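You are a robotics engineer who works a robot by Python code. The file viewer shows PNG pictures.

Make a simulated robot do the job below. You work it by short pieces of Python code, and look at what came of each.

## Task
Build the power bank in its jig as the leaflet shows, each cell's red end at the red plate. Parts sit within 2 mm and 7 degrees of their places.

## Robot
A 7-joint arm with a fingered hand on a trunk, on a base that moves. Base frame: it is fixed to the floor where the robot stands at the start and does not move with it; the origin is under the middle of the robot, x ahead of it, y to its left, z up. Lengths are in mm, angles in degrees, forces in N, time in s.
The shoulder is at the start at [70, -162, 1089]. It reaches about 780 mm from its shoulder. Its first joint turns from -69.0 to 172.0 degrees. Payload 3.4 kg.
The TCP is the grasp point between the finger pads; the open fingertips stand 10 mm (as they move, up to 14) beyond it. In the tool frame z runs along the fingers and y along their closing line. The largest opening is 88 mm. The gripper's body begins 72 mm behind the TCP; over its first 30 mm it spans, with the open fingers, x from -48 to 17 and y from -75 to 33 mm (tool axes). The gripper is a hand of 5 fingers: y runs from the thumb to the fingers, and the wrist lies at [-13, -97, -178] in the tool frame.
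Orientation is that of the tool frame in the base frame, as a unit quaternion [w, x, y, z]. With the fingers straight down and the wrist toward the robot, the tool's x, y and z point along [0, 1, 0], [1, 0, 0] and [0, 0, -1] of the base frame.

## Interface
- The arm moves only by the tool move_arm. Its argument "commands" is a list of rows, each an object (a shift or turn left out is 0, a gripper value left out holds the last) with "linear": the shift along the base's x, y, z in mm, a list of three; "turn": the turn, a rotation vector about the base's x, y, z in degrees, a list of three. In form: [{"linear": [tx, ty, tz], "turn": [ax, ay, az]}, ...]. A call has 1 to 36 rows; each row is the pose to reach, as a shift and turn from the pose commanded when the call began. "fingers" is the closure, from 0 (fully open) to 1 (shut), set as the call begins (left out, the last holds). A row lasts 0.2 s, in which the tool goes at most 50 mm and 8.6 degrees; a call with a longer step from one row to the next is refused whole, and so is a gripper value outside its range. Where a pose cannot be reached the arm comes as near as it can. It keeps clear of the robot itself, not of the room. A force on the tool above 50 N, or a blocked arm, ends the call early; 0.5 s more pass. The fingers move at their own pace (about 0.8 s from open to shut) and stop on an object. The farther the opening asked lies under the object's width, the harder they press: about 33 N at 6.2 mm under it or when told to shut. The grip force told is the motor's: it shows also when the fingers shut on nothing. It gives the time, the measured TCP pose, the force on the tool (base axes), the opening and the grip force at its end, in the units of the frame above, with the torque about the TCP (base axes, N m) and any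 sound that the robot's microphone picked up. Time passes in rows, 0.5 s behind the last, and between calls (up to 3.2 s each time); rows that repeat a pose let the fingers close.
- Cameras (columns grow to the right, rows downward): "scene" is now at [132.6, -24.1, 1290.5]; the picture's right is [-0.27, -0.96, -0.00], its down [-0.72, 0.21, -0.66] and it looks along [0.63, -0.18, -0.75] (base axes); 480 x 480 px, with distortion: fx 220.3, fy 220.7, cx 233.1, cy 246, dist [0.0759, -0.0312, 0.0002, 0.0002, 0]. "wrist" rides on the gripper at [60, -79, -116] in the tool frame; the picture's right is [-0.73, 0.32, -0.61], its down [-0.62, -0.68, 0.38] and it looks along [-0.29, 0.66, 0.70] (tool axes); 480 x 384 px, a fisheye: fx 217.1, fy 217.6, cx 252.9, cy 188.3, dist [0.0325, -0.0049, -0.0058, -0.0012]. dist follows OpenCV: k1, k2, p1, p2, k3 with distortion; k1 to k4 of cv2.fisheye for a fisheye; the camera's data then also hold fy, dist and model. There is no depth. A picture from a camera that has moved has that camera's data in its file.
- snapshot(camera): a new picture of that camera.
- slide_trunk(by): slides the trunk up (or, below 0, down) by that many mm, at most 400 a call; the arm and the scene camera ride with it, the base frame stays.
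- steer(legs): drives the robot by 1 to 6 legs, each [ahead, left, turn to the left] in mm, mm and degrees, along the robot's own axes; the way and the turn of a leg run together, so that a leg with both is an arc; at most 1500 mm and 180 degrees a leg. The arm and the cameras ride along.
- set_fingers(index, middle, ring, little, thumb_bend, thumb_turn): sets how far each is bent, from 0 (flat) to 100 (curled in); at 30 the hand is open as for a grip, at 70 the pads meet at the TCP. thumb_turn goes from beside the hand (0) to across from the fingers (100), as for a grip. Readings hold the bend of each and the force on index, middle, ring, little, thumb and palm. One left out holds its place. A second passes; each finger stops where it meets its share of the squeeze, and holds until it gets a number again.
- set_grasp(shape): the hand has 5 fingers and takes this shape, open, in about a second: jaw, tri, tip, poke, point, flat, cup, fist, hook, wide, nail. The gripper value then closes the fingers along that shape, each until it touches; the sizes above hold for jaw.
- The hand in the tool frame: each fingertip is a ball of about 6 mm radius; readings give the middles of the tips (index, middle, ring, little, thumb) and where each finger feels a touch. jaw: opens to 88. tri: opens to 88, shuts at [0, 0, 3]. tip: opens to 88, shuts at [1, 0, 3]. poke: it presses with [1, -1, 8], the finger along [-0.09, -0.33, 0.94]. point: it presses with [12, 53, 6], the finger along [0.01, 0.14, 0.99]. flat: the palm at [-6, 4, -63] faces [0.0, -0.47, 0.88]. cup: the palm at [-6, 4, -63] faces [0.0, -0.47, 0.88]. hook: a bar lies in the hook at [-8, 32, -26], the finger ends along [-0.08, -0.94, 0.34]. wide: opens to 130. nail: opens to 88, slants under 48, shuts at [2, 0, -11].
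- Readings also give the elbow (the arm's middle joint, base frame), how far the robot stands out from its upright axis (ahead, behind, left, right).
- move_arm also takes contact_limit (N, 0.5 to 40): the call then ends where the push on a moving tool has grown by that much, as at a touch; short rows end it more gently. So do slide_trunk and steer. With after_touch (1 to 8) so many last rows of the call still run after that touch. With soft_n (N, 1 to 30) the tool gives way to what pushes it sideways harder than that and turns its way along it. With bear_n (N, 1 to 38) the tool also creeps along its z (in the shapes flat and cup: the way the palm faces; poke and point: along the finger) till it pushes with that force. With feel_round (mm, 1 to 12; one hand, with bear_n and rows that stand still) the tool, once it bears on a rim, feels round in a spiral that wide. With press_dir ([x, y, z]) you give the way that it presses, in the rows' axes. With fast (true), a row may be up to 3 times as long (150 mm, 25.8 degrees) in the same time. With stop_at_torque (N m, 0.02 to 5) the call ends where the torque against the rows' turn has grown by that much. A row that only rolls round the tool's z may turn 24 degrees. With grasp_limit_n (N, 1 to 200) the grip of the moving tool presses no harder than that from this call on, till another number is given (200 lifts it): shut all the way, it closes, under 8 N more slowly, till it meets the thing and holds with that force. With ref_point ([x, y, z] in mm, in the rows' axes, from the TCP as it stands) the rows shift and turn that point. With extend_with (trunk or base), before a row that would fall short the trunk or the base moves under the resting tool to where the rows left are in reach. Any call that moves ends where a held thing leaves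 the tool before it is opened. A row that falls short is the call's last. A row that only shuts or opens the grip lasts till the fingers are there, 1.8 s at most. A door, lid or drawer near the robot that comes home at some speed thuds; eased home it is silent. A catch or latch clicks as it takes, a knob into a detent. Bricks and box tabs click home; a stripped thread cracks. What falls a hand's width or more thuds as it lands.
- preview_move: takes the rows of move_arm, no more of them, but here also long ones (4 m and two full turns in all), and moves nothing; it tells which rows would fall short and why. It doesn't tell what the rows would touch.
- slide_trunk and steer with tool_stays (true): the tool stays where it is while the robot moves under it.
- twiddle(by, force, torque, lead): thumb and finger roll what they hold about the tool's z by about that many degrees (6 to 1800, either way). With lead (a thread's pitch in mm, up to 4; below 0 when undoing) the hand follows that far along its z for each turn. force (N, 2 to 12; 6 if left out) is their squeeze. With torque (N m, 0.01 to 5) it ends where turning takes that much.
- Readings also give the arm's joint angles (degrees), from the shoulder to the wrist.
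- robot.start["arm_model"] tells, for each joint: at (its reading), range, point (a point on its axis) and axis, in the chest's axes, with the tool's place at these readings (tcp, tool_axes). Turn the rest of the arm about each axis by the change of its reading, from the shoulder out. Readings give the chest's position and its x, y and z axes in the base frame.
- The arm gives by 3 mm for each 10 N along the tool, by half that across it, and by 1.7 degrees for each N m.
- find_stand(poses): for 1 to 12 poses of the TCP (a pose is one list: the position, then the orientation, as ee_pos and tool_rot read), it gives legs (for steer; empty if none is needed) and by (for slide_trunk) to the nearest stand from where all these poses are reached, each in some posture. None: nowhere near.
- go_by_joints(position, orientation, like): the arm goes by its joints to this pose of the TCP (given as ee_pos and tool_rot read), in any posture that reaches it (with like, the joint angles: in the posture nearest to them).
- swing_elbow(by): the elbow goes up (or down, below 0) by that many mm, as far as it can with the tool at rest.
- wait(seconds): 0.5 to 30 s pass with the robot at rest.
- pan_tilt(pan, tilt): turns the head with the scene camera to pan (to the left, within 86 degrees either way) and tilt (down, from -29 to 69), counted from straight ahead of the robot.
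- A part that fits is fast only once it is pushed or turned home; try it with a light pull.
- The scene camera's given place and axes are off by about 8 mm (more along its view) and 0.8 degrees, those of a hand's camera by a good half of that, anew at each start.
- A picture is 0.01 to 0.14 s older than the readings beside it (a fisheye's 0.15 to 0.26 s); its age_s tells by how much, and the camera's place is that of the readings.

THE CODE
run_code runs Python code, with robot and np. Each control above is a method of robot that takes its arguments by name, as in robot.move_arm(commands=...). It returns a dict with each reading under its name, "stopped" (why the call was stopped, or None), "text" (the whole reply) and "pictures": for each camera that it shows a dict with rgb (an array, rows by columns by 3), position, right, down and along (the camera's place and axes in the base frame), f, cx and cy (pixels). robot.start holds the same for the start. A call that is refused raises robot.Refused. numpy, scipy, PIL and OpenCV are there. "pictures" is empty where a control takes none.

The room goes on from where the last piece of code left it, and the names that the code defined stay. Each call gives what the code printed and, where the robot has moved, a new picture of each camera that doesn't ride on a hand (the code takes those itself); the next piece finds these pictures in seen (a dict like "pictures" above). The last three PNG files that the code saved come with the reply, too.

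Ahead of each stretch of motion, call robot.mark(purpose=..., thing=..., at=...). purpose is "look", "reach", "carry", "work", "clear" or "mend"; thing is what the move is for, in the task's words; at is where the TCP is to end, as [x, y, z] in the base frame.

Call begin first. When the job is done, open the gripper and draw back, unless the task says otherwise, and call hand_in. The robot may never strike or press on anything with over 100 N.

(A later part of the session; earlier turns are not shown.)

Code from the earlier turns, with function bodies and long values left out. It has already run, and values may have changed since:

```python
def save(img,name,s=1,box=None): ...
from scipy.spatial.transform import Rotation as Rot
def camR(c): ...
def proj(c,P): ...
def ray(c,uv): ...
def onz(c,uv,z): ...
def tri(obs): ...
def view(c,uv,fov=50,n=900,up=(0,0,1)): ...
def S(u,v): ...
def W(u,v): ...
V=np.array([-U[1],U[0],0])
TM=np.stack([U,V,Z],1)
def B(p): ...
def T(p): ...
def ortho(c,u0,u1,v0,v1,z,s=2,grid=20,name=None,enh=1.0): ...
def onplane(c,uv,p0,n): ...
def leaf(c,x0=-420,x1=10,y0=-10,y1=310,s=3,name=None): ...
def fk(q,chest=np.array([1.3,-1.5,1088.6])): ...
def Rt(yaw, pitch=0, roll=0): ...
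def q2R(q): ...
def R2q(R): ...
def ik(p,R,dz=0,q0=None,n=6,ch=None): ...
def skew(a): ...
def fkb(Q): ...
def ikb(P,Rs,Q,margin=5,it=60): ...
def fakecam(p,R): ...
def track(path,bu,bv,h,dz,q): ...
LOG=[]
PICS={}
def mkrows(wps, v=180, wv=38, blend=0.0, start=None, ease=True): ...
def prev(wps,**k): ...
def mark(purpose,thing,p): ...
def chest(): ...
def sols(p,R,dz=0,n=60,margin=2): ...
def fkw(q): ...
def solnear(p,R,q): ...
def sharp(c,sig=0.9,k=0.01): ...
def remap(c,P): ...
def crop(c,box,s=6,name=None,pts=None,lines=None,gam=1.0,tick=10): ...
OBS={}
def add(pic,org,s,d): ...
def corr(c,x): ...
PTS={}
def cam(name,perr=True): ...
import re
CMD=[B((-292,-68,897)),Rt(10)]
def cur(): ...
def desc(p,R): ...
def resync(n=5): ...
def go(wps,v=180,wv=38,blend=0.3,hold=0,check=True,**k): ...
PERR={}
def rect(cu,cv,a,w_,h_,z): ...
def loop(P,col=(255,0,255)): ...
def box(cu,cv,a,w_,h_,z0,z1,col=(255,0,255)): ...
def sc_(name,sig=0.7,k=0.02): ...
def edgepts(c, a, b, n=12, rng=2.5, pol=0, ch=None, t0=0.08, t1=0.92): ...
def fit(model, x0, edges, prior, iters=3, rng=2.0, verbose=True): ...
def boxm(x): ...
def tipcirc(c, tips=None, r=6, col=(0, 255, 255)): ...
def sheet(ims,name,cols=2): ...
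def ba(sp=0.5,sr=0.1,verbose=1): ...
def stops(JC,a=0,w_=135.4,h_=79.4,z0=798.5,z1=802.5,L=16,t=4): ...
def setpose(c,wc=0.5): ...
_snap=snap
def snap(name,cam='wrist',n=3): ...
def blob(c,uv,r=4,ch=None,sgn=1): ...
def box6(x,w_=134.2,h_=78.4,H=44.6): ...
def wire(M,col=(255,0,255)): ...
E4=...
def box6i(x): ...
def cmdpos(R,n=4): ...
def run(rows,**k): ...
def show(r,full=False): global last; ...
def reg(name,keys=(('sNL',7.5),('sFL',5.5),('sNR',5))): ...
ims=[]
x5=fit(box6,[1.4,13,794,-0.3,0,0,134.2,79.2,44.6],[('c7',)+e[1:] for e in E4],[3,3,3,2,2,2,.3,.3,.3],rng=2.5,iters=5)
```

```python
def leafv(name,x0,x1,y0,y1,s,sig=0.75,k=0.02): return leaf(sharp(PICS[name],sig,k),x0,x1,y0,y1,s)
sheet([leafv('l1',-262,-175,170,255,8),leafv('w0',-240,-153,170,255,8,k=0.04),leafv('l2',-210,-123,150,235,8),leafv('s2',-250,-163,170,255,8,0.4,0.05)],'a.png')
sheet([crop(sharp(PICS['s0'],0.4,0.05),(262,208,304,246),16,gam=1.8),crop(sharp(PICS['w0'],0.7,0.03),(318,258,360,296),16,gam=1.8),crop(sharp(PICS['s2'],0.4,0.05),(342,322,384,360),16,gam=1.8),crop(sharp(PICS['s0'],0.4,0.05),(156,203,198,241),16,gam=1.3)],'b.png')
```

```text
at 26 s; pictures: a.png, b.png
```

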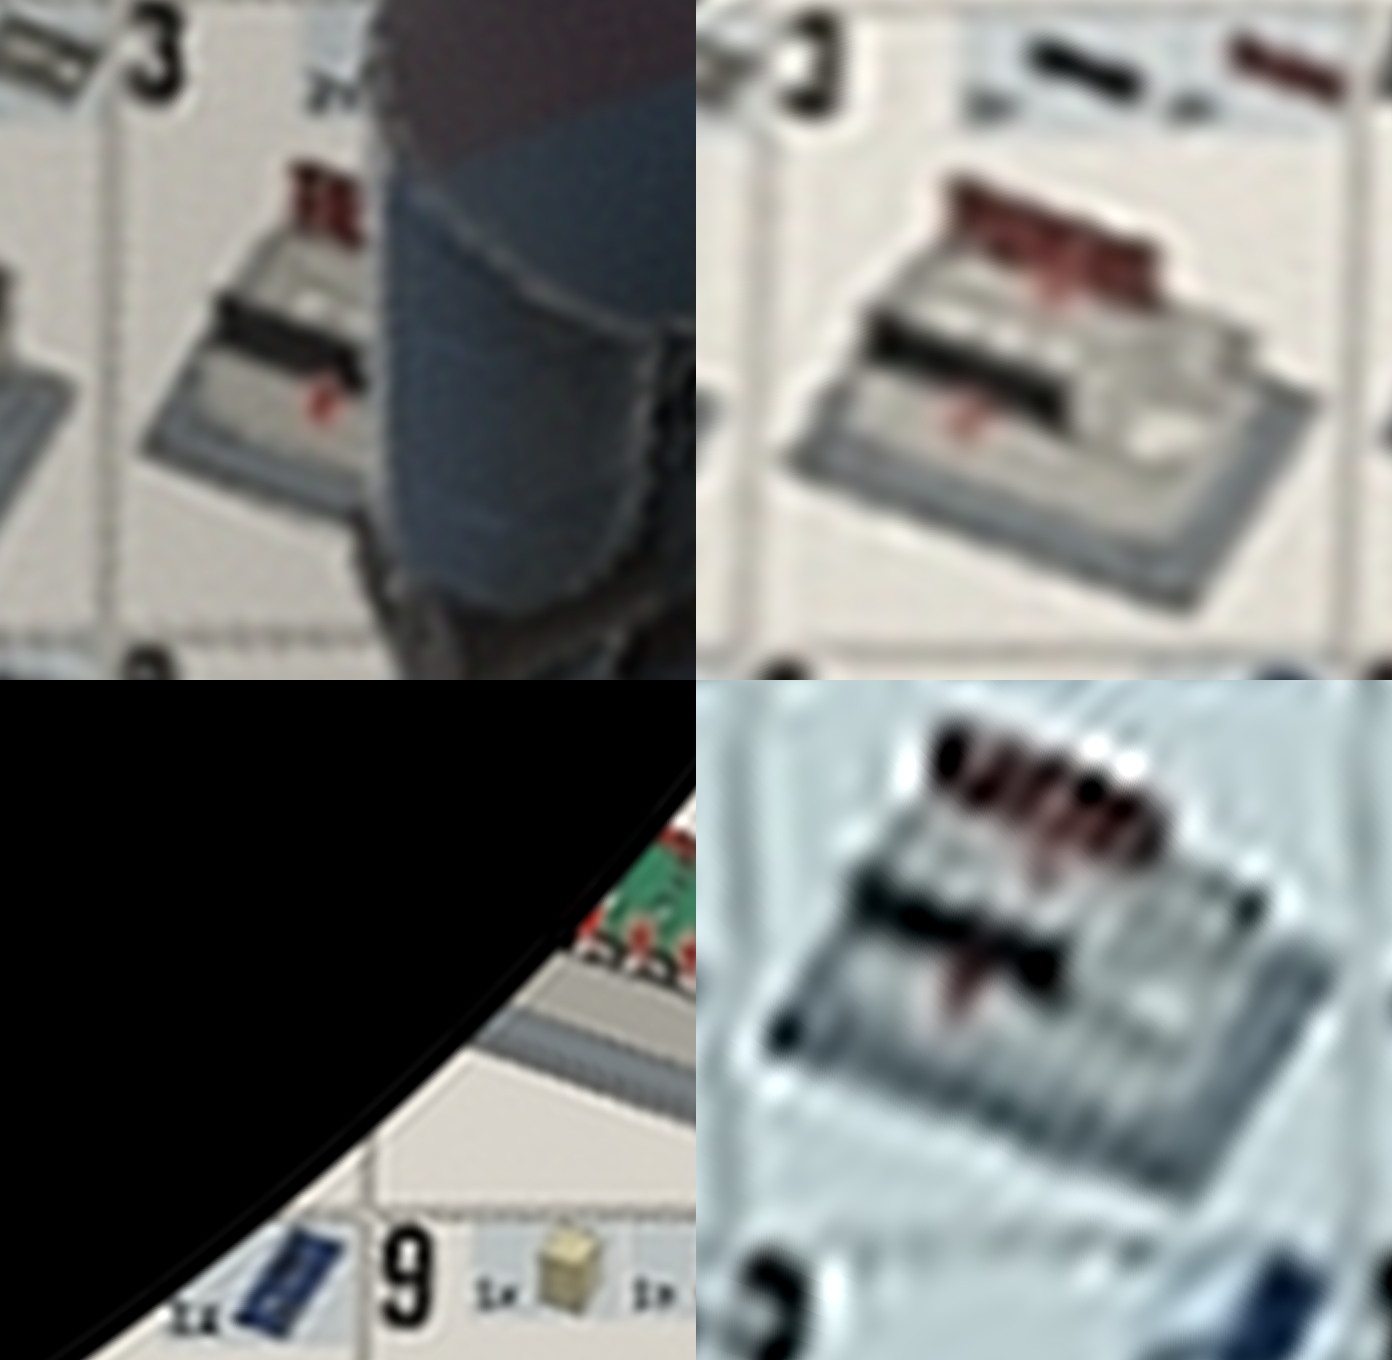

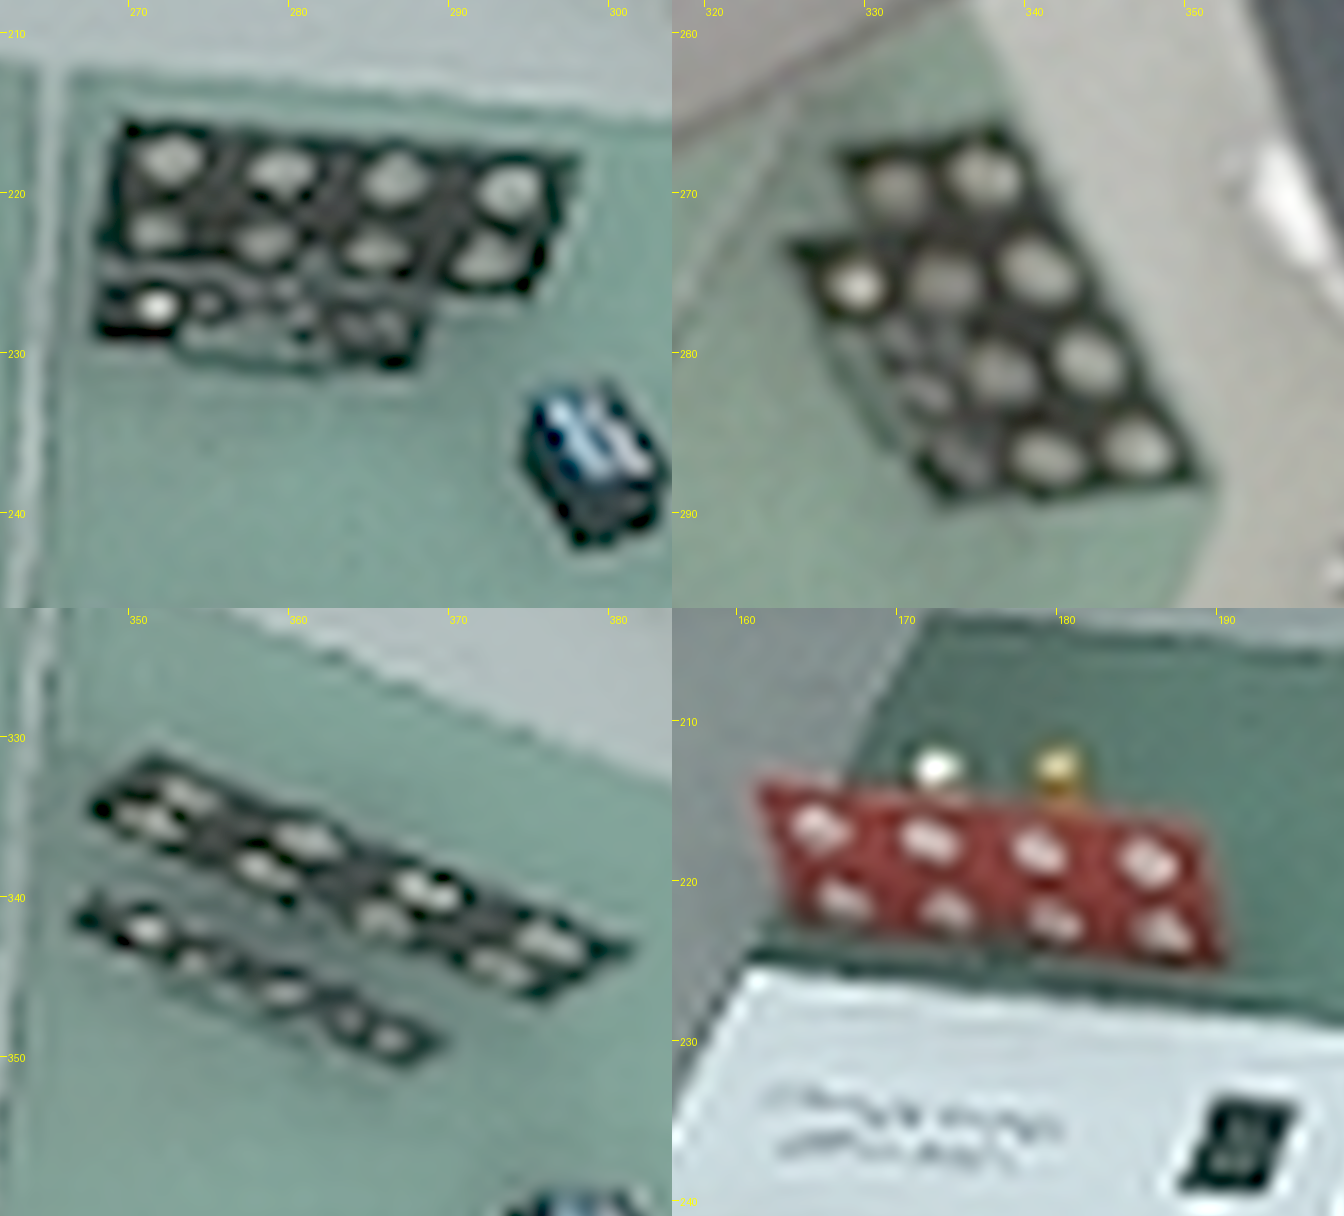

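```python
add('s0',(262,208),16,dict(k1=(172,160),k2=(281,171),k3=(394,181),k4=(508,190),k5=(157,232),k6=(266,243),k7=(376,252),k8=(490,262),pdot=(157,305)))
add('w0',(318,258),16,{k:(x-672,y) for k,(x,y) in dict(k1=(983,175),k2=(1037,270),k3=(1088,360),k4=(1138,447),k5=(893,187),k6=(945,282),k7=(1001,372),k8=(1047,456),pdot=(856,285)).items()})
add('s2',(342,322),16,{k:(x,y-608) for k,(x,y) in dict(k1=(187,796),k2=(307,841),k3=(428,892),k4=(551,943),k5=(152,820),k6=(264,868),k7=(380,920),k8=(503,967),pdot=(146,929)).items()})
ba()
for k in ['k%d'%i for i in range(1,9)]+['r%d'%i for i in range(1,9)]+['pdot','rTL','rTR','rBL','rBR']: print(k,PTS[k].round(1))
prev([((2.5,13.7,870),None),((148,212,850),Rt(0)),((148,212,818),None),((148,212,860),None),((60,100,880),Rt(90)),((-18,-23,880),Rt(180))],v=240,wv=42)
for p,y in [((-18,-23,880),180),((-18,-23,842),180),((-18,13,845),270),((-18,13,880),225)]:
    print(p,y,sols(p,Rt(y)))
```

```text
wrist [ 0.27  1.76  3.13 -0.21  0.31 -0.07] [0.65 0.61 1.95 0.12 0.15 0.12] tool [-2.2   0.95  2.69]
scene [-1.03  3.14  5.02 -0.35 -0.41 -0.12]
tips [[0.3, 0.6], [-0.3, -1.2], [-0.7, 0.3], [1.7, -1.1]]
{'c1': [-0.05, 0.26, -0.43, 0.01, 0.07, -0.03], 'c2': [-0.22, -0.01, 0.08, 0.0, 0.04, 0.02], 'c4': [-0.27, 0.31, 0.23, 0.01, 0.04, 0.01], 'c5': [0.17, -0.17, -0.07, -0.02, -0.02, -0.0], 'c6': [-0.11, 0.07, 0.53, -0.02, 0.01, -0.01], 'c7': [0.59, -0.31, -0.32, 0.0, -0.06, 0.01], 'l1': [1.3, 0.16, 0.1, 0.05, -0.07, 0.01], 'l2': [-0.18, 0.1, -0.06, 0.0, 0.04, 0.05], 's0': [-0.27, 0.2, -0.18, 0.01, -0.04, 0.01], 's2': [0.2, -0.02, 0.27, -0.04, 0.01, -0.01], 'w0': [0.11, -0.65, 0.03, -0.06, -0.14, -0.11]}
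cFR [-105.5   37.   827.7] {'l1': 0.5, 'l2': 1.1, 's2': 0.2}
lH [-127.7   83.9  794.9] 
m1NL [-245.   -42.5  783.7] 
r1 [-224.2  165.6  813.9] 
r4 [-157.3  164.8  814. ] 
sFL [-78.5  63.4 794.1] 
sFR [ 81.4  62.1 794.1] 
sNL [-78.9 -37.1 794.2] 
sNR [ 81.  -38.3 794.1] 
k1 [116.6 207.3 812.9]
k2 [138.8 207.1 813.1]
k3 [161.  206.5 813.4]
k4 [183.1 206.  813.9]
k5 [116.9 209.7 792.2]
k6 [138.9 208.8 792.5]
k7 [160.4 206.8 794.5]
k8 [183.7 208.4 792.8]
r1 [-224.2  165.6  813.9]
r2 [-201.9  165.5  813.8]
r3 [-179.5  165.3  813.7]
r4 [-157.3  164.8  814. ]
r5 [-224.2  165.9  794.2]
r6 [-202.   165.4  794.5]
r7 [-179.8  165.2  794.5]
r8 [-157.8  164.6  794.9]
pdot [116.8 183.5 795.6]
rTL [-235.9  168.5  823.8]
rTR [-145.5  166.8  823.7]
rBL [-235.5  165.   787. ]
rBR [-146.1  166.1  785.3]
30 rows: would fall short: row 30 (row 30: the arm would meet the robot's body; short by 5.0 mm and 141.0 degrees; another posture of the arm reaches the last pose; with extend_with the robot looks for a place from which the rows are in reach)
fingertips at the last pose, as now bent (base frame): [[411.0, -70.0, 877.0], [420.0, -58.0, 877.0], [468.0, -64.0, 935.0], [473.0, -55.0, 939.0], [495.0, -99.0, 877.0]]
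(-18, -23, 880) 180 [[71, 55, -143, 101, -61, 33, 54], [69, 56, -140, 101, 116, -35, -125], [53, 62, -116, 101, 104, -46, -118], [50, 63, -111, 101, -78, 48, 62], [28, 64, -81, 101, 93, -59, -116], [21, 63, -73, 101, -90, 63, 64], [1, 57, -43, 101, -99, 77, 63], [-1, 56, -40, 101, 80, -78, -117], [59, -19, 124, 101, -80, -79, 129], [61, -17, 127, 101, 99, 76, -52]]
(-18, -23, 842) 180 [[65, 49, -143, 92, -50, 30, 44], [60, 52, -135, 92, 120, -35, -131], [44, 58, -109, 92, -76, 46, 57], [40, 58, -103, 92, 102, -49, -122], [21, 58, -76, 92, -89, 60, 59], [5, 54, -51, 92, -98, 72, 58], [5, 54, -51, 92, 82, -72, -122], [53, -18, 122, 92, -76, -79, 134], [55, -16, 126, 92, 102, 76, -47], [66, -6, 145, 92, -93, -58, 132]]
(-18, 13, 845) 270 [[66, 33, -145, 99, -109, 63, 33], [66, 33, -145, 99, 71, -63, -147], [53, 43, -122, 99, 61, -78, -154], [53, 43, -122, 99, -119, 78, 26]]
(-18, 13, 880) 225 [[74, 43, -145, 98, -79, 51, 40], [74, 43, -145, 98, 101, -51, -140], [61, 51, -123, 98, -90, 65, 42], [58, 52, -118, 98, 88, -68, -138], [43, 55, -96, 98, -100, 78, 40], [43, 55, -95, 98, 80, -79, -140], [69, -21, 135, 98, -104, -48, 111], [69, -21, 135, 98, 76, 48, -69]]
at 26 s; pictures: scene
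```

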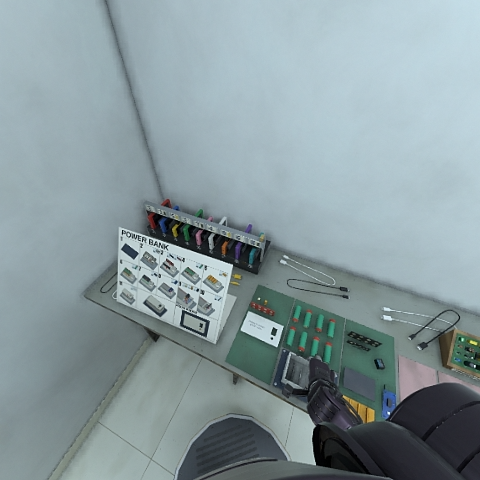

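```python
_mk=mkrows
def mkrows(*a,**k):
    rows=_mk(*a,**k); p=np.zeros(3)
    for r in rows:
        t=np.array(r['turn']); n=np.linalg.norm(t)
        if n>90:
            alt=t*(n-360)/n
            if np.linalg.norm(alt-p)<np.linalg.norm(t-p): t=alt
        r['turn']=t.round(2).tolist(); p=t
    return rows
mark('clear','case',(2,14.5,855))
rows=[{'linear':(B((2,14.5,824))-CMD[0]).tolist()}]*2+mkrows([((2,14.5,826),None,30),((2,14.5,858),None,80)],blend=0)[1:]
r=run(rows,fingers=0)
c=snap('c8')
mark('reach','black plate',(150,208.5,821))
r=go([((20,40,868),None),((150,200,862),Rt(-0.8)),((150,208,848),None,80)],v=200,blend=0.3,fingers=0.65)
print(r['fingertips'])
c=snap('k1')
crop(sc_('c8'),(90,110,340,350),4.5,'a.png',gam=1.2,lines=wire(box6(x5)))
save(sc_('k1')['rgb'],'b.png',2.5)
```

```text
t 27.2 [  1.8  14.9 859.6] yaw -0.7 p 0.4 r 0.1 F [ 0.6  0.6 -0.6] gap 80.3 gf 0.0 ff [0.0, 0.0, 0.0, 0.1, 0.0, 0.0] q [-41, 23, -5, 116, -22, -55, 72]
c8 cam-implied tool [  0.8  14.6 859.3] yaw -0.7 p 0.3 r 0.1 | cmd [  2.   14.5 858. ] yaw -0.4 p -0.0 r 0.0
t 29.8 [152.7 207.4 847.6] yaw -0.7 p 0.4 r 0.2 F [-0.2  0.5  0.8] gap 30.8 gf 0.0 ff [0.1, 0.1, 0.0, 0.0, 0.0, 0.0] q [-30, 52, -2, 78, 14, -26, 67]
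[[6.1, 20.5, 3.4], [-7.2, 20.6, 3.5], [-20.8, -6.2, -47.8], [-31.0, -6.8, -52.0], [-0.6, -21.5, 1.5]]
k1 cam-implied tool [152.7 207.4 848.4] yaw -0.7 p 0.2 r 0.1 | cmd [150. 208. 848.] yaw -0.8 p -0.0 r 0.0
at 30 s; pictures: scene, a.png, b.png
```

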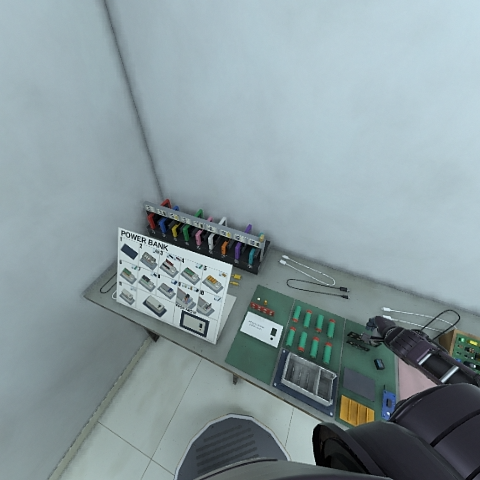

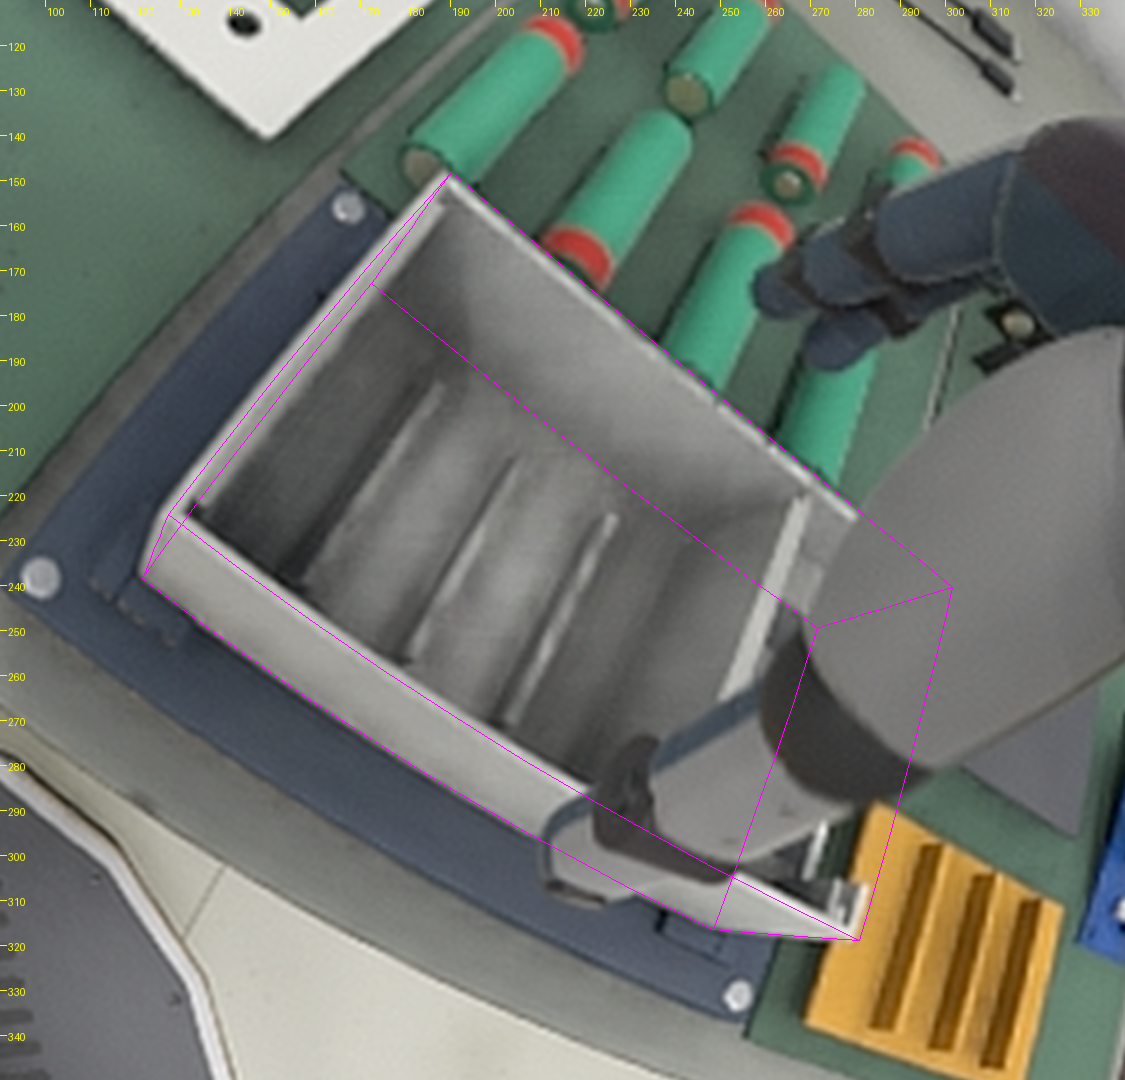

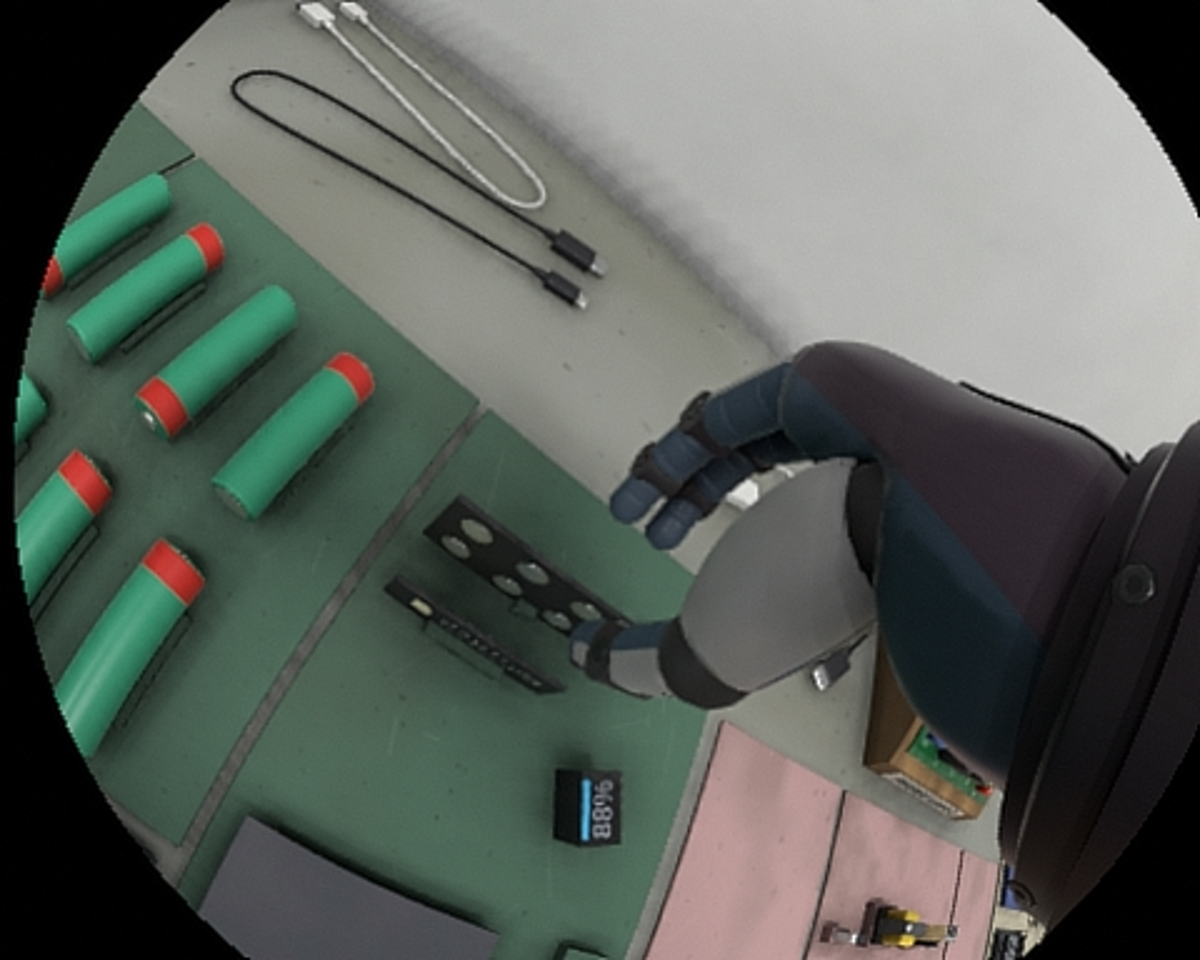

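```python
for k in PICS:
    if PICS[k]['model']=='fisheye': setpose(PICS[k],0.15)
def snap(name,cam='wrist',n=3):
    c=_snap(name,cam,n)
    if cam=='wrist': setpose(c,0.15)
    return c
for k,r_ in (('sNL',6.5),('sFL',5),('sNR',4.5)): OBS[('c8',k)]=blob(PICS['c8'],proj(cam('c8'),B(PTS[k]))[0],r_)
crop(sc_('k1'),(145,155,285,345),6,'a.png',gam=1.8,pts=list(PTS.values()))
crop(sc_('k1'),(5,30,205,384),3.3,'b.png',gam=1.3,pts=list(PTS.values()))
```

```text
at 30 s; pictures: a.png, b.png
```

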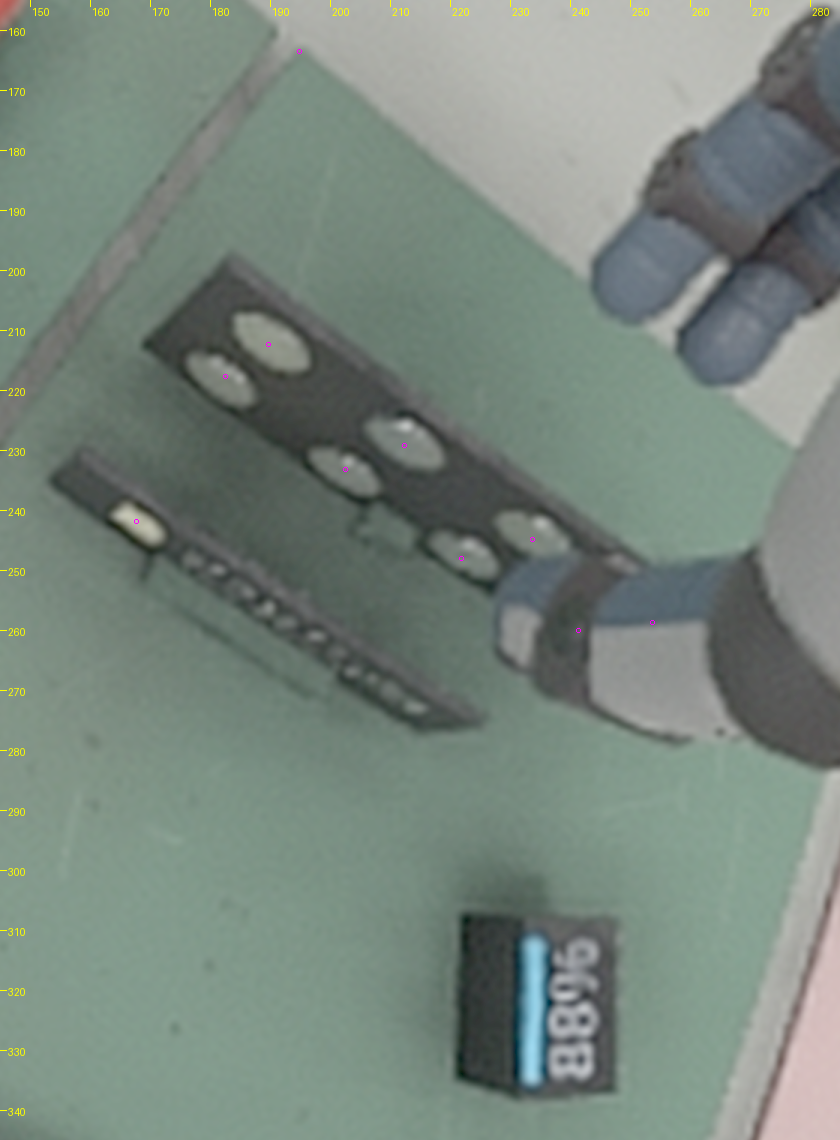

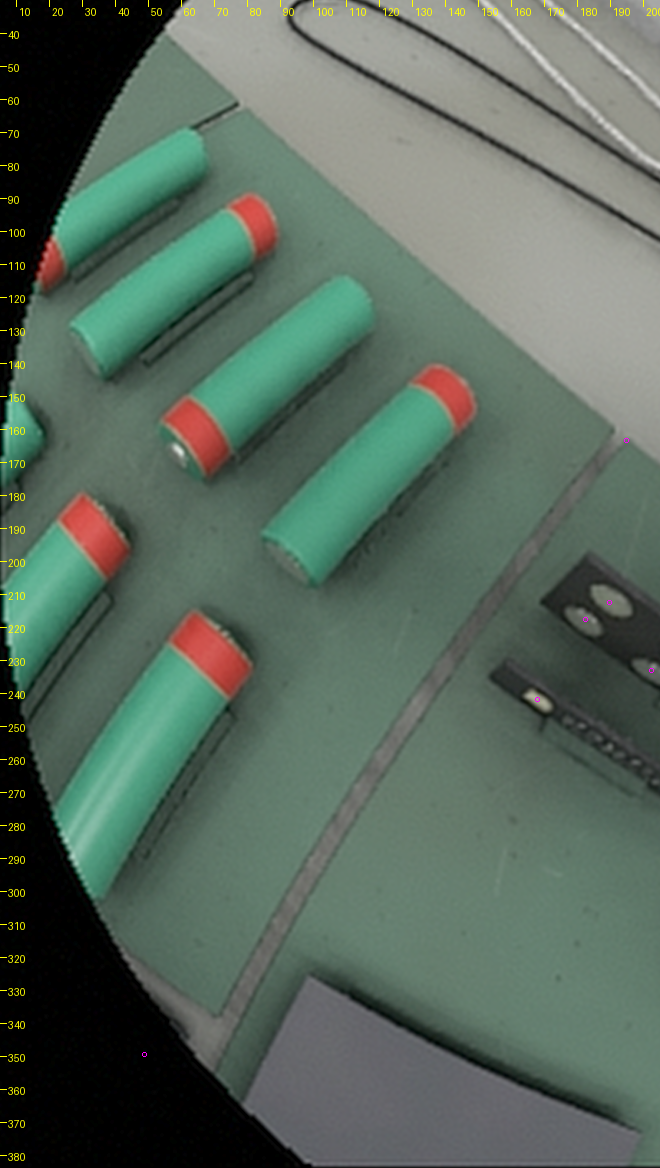

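```python
add('k1',(145,155),6,dict(k1=(272,341),k2=(405,441),k3=(533,535),k5=(222,379),k6=(345,471),k7=(463,555),pdot=(138,524),m3FL=(299,50)))
ba()
for k in ['k%d'%i for i in range(1,9)]+['pdot']: print(k,PTS[k].round(1))
JC=np.mean([PTS[k] for k in ('sNL','sNR','sFL','sFR')],0); print(JC)
c=cam('k1')
# plate corners on the plane through the contacts
vk=np.mean([PTS[k][1] for k in ('k1','k5')])
for nm,xy in dict(TLfront=(224,259),TLback=(231,250),BL=(141,344)).items():
    uv=np.array([145,155])+np.array(xy)/6; print(nm,T(onplane(c,uv,B([0,vk+0.3,0]),V)).round(1),T(onz(c,uv,823.3)).round(1))
XC=fit(box6,[1.4,13,793,-0.3,0,0,134.2,79.0,44.6],[(p,)+e[1:] for e in E4 for p in ('c7',)]+[('c8','tNL','tFL'),('c8','bNL','bNR',dict(t1=0.5)),('c8','bNL','tNL'),('c8','tFL','tFR',dict(t1=0.75)),('c8','tNR','bNR')],[3,3,3,2,.05,.05,.5,.5,.5],rng=2,iters=4)
ims=[]
for k in ('c7','c8'):
    ims.append(ortho(sc_(k),-72,-42,-32,-7,XC[2]+XC[8],22,5,None,enh=1)); ims.append(ortho(sc_(k),-72,-42,33,58,XC[2]+XC[8],22,5,None,enh=1))
sheet(ims,'a.png')
ortho(sc_('c8'),-72,75,-32,58,XC[2]+XC[8],9,10,'b.png')
```

```text
wrist [ 0.22  1.75  3.22 -0.21  0.29 -0.06] [0.63 0.6  1.87 0.12 0.13 0.1 ] tool [-2.19  1.    2.78]
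scene [-1.31  2.99  4.99 -0.34 -0.42 -0.1 ]
tips [[0.3, 0.6], [-0.3, -1.2], [-0.7, 0.3], [1.7, -1.0]]
{'c1': [-0.03, 0.18, -0.57, 0.01, 0.06, -0.03], 'c2': [-0.21, -0.03, 0.08, -0.0, 0.04, 0.02], 'c4': [-0.37, 0.2, 0.16, 0.0, 0.05, 0.01], 'c5': [0.19, -0.33, -0.23, -0.02, -0.02, -0.0], 'c6': [-0.14, 0.05, 0.43, -0.02, 0.01, -0.0], 'c7': [0.52, -0.28, -0.25, 0.01, -0.06, 0.01], 'c8': [0.19, 0.25, 0.41, 0.0, -0.04, -0.0], 'k1': [-0.03, 0.04, -0.05, 0.01, 0.0, -0.02], 'l1': [1.25, 0.19, 0.09, 0.05, -0.06, 0.01], 'l2': [-0.23, 0.13, -0.06, 0.0, 0.05, 0.05], 's0': [-0.26, 0.19, -0.21, 0.01, -0.05, 0.0], 's2': [0.18, -0.02, 0.31, -0.04, 0.02, -0.01], 'w0': [0.13, -0.69, -0.01, -0.06, -0.13, -0.11]}
cFR [-105.6   36.9  827.8] {'l1': 0.5, 'l2': 1.1, 's2': 0.3}
lH [-127.7   83.8  795. ] 
m1NL [-245.   -42.5  783.8] 
r1 [-224.2  165.6  813.9] 
r4 [-157.3  164.7  814. ] 
sFL [-78.7  63.3 794.2] 
sFR [ 81.4  62.1 794.2] 
sNL [-79.1 -37.1 794.2] 
sNR [ 81.  -38.3 794.2] 
k1 [116.8 208.2 812.3]
k2 [138.8 207.8 812.7]
k3 [161.1 207.3 812.9]
k4 [183.1 206.2 813.8]
k5 [116.6 208.8 792.9]
k6 [138.8 208.5 792.8]
k7 [160.5 207.6 794. ]
k8 [183.7 208.6 792.8]
pdot [117.  183.3 795.7]
[  1.15145715  12.48423059 794.22026026]
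TLfront [[105.1 208.8 820.8]] [[104.9 207.4 823.3]]
TLback [[104.9 208.8 823.7]] [[105.  209.  823.3]]
BL [[104.9 208.8 785.5]] [[102.6 192.1 823.3]]
fit [  1.97  12.71 793.31  -0.37  -0.    -0.   134.47  78.2   44.69]
   [('c7', 'tNL', 'tFL', 12, -0.35), ('c7', 'tNL', 'tFL', 5, -0.2), ('c7', 'bNL', 'bNR', 12, -0.05), ('c7', 'bNL', 'bNR', 12, -0.05), ('c7', 'bNL', 'tNL', 12, -0.4), ('c7', 'tFL', 'tFR', 12, 0.0), ('c7', 'tFL', 'tFR', 1, 0.1), ('c7', 'tNR', 'bNR', 12, 0.2), ('c7', 'tNR', 'tFR', 4, -0.09), ('c8', 'tNL', 'tFL', 12, 0.8), ('c8', 'bNL', 'bNR', 12, 0.0), ('c8', 'bNL', 'tNL', 12, 0.55), ('c8', 'tFL', 'tFR', 12, -0.1), ('c8', 'tNR', 'bNR', 12, -0.15)]
at 30 s; pictures: a.png, b.png
```

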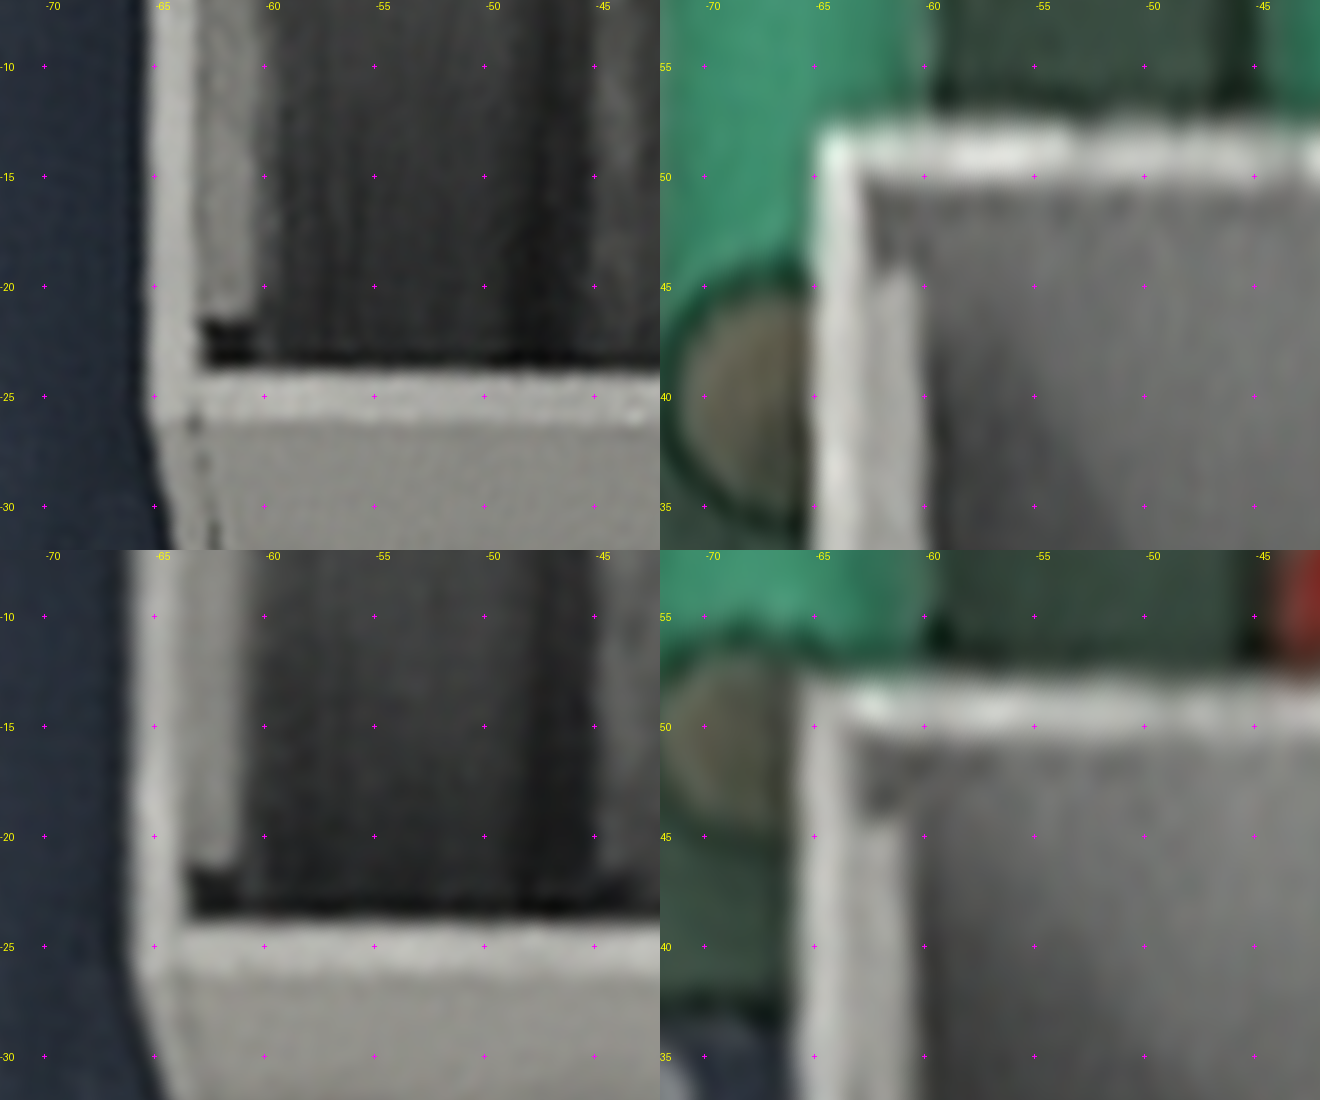

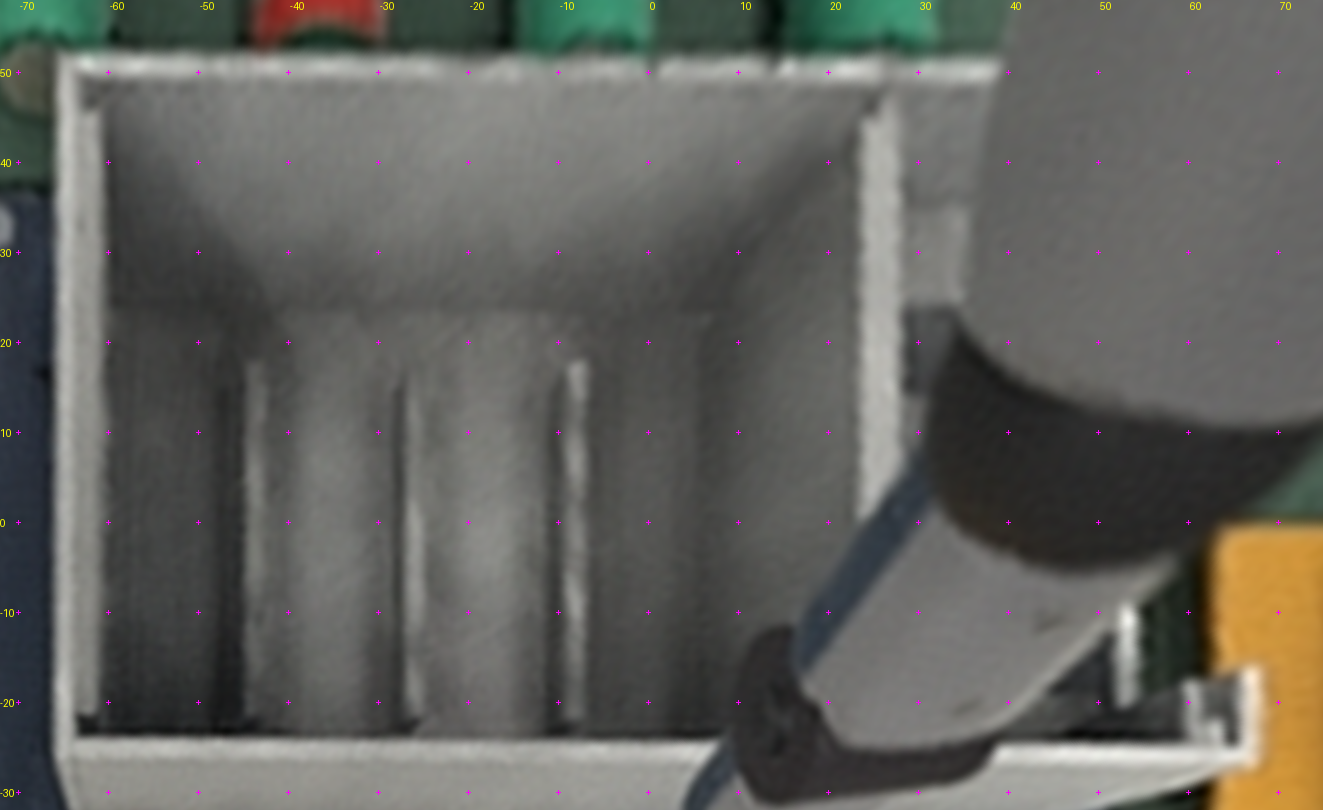

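```python
mark('reach','black plate',(150,208.8,820.5))
r=go([((148.3,209.2,820.5),Rt(-0.9))],v=60,blend=0.2,fingers=0.82)
print(r['fingertips'])
c=snap('k2')
r=run([{}],fingers=1,grasp_limit_n=20); print(r['fingertips'],r['ft_torque'])
c=snap('k3')
sheet([crop(sc_(k),(160,140,310,290),4.5,None,gam=1.8,pts=list(PTS.values())) for k in ('k2','k3')],'a.png')
```

```text
t 31.0 [150.2 208.6 819.6] yaw -0.7 p 0.4 r 0.1 F [-0.  -0.2  1. ] gap 14.9 gf 0.1 ff [0.0, 0.0, 0.0, 0.0, 0.1, 0.0] q [-24, 49, -6, 70, 13, -22, 64]
[[6.3, 12.9, 3.1], [-7.5, 13.5, 3.1], [-20.8, -6.2, -47.8], [-31.0, -6.8, -52.0], [0.1, -13.4, 2.3]]
k2 cam-implied tool [148.6 209.3 819.6] yaw -0.7 p 0.2 r 0.1 | cmd [148.3 209.2 820.5] yaw -0.9 p -0.0 r 0.0
t 33.3 [150.1 209.  819.2] yaw -0.6 p 0.3 r 0.2 F [-1.9  1.8  0.2] gap 0.1 gf 19.8 ff [12.0, 10.8, 0.0, 0.0, 18.4, 0.0] q [-24, 49, -6, 70, 13, -22, 64]
    mean force: [0.76, -0.43, 0.15]
    touch: [[1.5, 1.6, 2.3], [-7.1, 0.1, 2.9], -, -, [0.0, -1.6, 1.7]]
[[1.5, 3.9, 2.5], [-7.1, 3.1, 2.9], [-20.7, -5.7, -54.3], [-31.2, -5.6, -57.6], [0.5, -5.8, 2.3]] [-0.05, -0.07, 0.05]
k3 cam-implied tool [148.6 209.6 819.2] yaw -0.6 p 0.2 r 0.2 | cmd [148.3 209.2 820.5] yaw -0.9 p -0.0 r 0.0
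at 33 s; pictures: scene, a.png
```

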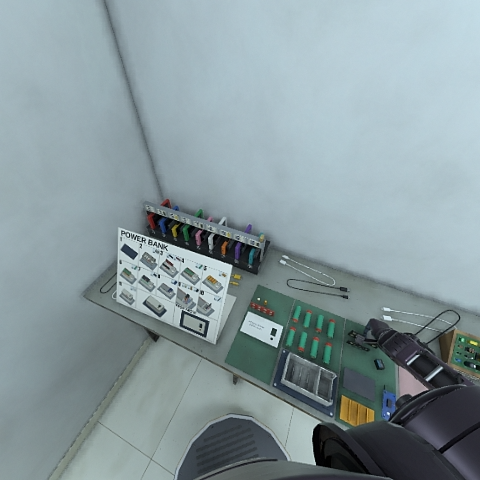

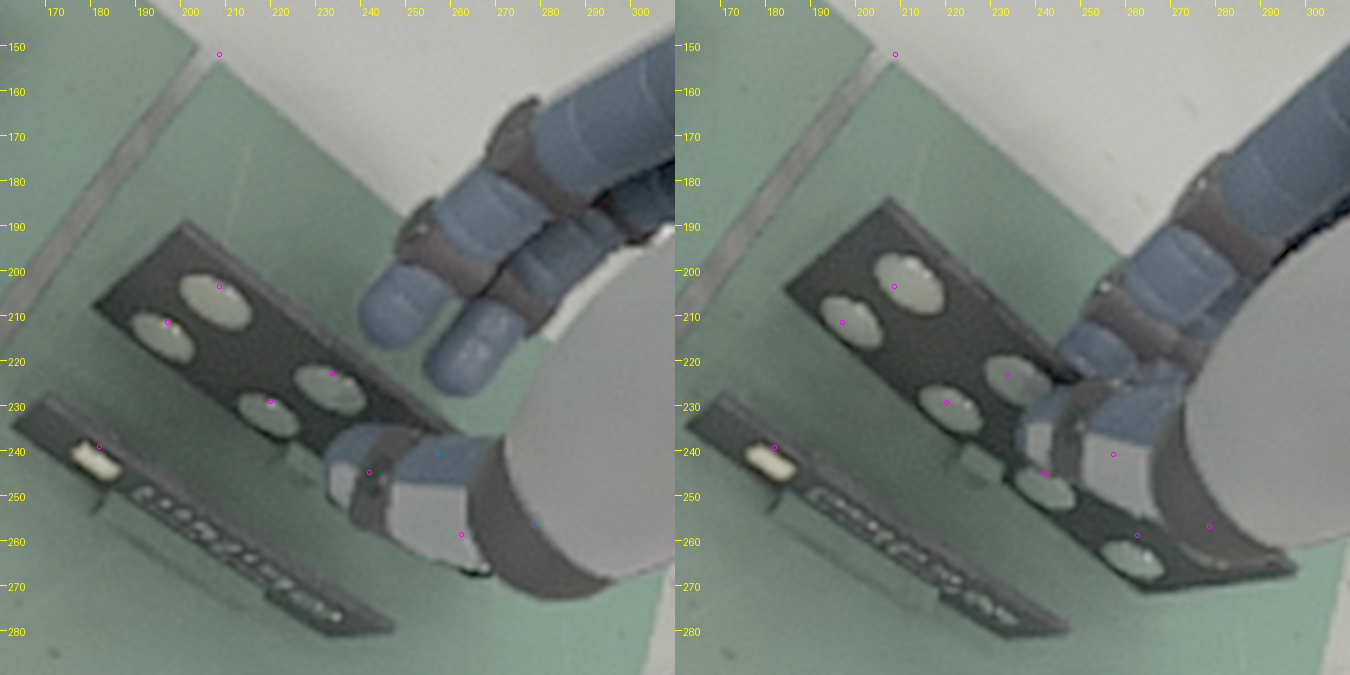

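```python
mark('carry','black plate',(-18,-22,850))
r=go([((148.3,209.2,832),None,30),((148.3,209.2,885),None,100)],blend=0.2)
print(r['fingertips'],r['ft_torque'])
c=snap('k4')
for k in ('k1','k2','k5','k6'): OBS[('k2',k)]=blob(PICS['k2'],proj(cam('k2'),B(PTS[k]))[0]+[-1,3],9)
OBS[('k2','pdot')]=blob(PICS['k2'],(181.3,242.3),7); OBS[('k2','m3FL')]=np.array([160+216/4.5,140+60/4.5])
for k in ('k1','k2','k5','k6','pdot'): print(k,(OBS[('k2',k)]-[160,140])*4.5)
ba()
crop(sc_('k4'),(160,140,320,300),6,'a.png',gam=1.8)
```

```text
t 35.1 [149.1 210.4 883.8] yaw -0.7 p 0.4 r 0.1 F [ 0.5  0.3 -0.2] gap 0.1 gf 20.2 ff [7.2, 10.6, 0.0, 0.0, 17.9, 0.0] q [-37, 57, 4, 87, 16, -30, 70]
    touch: [[8.0, 0.9, 1.6], [-6.9, 1.1, 3.5], -, -, [-0.9, -1.6, 2.4]]
[[8.0, 5.1, 2.8], [-6.8, 3.5, 3.5], [-21.7, -3.7, -54.8], [-31.5, -5.5, -58.8], [0.5, -4.7, 1.2]] [0.04, -0.01, -0.03]
k4 cam-implied tool [147.9 208.  884.9] yaw -0.7 p 0.3 r 0.2 | cmd [148.3 209.2 885. ] yaw -0.9 p -0.0 r 0.0
k1 [216.06331269 300.10419694]
k2 [330.48001098 388.05524124]
k5 [164.69553514 335.66654256]
k6 [269.38508568 416.1151516 ]
pdot [ 95.93740093 461.66444286]
wrist [ 0.25  1.61  3.43 -0.16  0.28 -0.09] [0.62 0.59 1.87 0.11 0.13 0.11] tool [-2.18  1.23  2.85]
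scene [-1.07  2.94  5.35 -0.33 -0.43 -0.16]
tips [[0.2, 0.5], [-0.3, -1.3], [-0.7, 0.3], [1.7, -0.9]]
{'c1': [0.0, 0.2, -0.55, 0.0, 0.05, -0.03], 'c2': [-0.17, -0.02, 0.08, -0.0, 0.03, 0.02], 'c4': [-0.39, 0.28, 0.1, 0.02, 0.05, 0.01], 'c5': [0.17, -0.24, -0.29, -0.01, -0.02, 0.0], 'c6': [-0.16, 0.13, 0.37, -0.01, 0.02, 0.0], 'c7': [0.5, -0.19, -0.31, 0.02, -0.06, 0.01], 'c8': [0.17, 0.32, 0.37, 0.01, -0.03, -0.0], 'k1': [-0.09, 0.48, -0.47, 0.03, 0.03, 0.0], 'k2': [0.04, -1.26, 0.6, -0.05, -0.02, -0.02], 'l1': [1.44, 0.19, 0.23, 0.04, -0.06, 0.01], 'l2': [-0.18, 0.08, -0.01, -0.01, 0.05, 0.04], 's0': [-0.34, 0.21, -0.27, 0.02, -0.04, 0.01], 's2': [0.27, -0.04, 0.38, -0.04, 0.01, -0.02], 'w0': [0.12, -0.78, 0.06, -0.07, -0.14, -0.12]}
cFR [-105.4   37.   827.7] {'l1': 0.5, 'l2': 1.1, 's2': 0.2}
lH [-127.5   83.9  794.9] 
m1NL [-244.9  -42.3  783.8] 
r1 [-223.9  165.7  813.8] 
r4 [-157.   164.8  813.9] 
sFL [-78.5  63.3 794.2] 
sFR [ 81.5  61.9 794.2] 
sNL [-79.  -37.1 794.2] 
sNR [ 81.  -38.5 794.2]
at 35 s; pictures: scene, a.png
```

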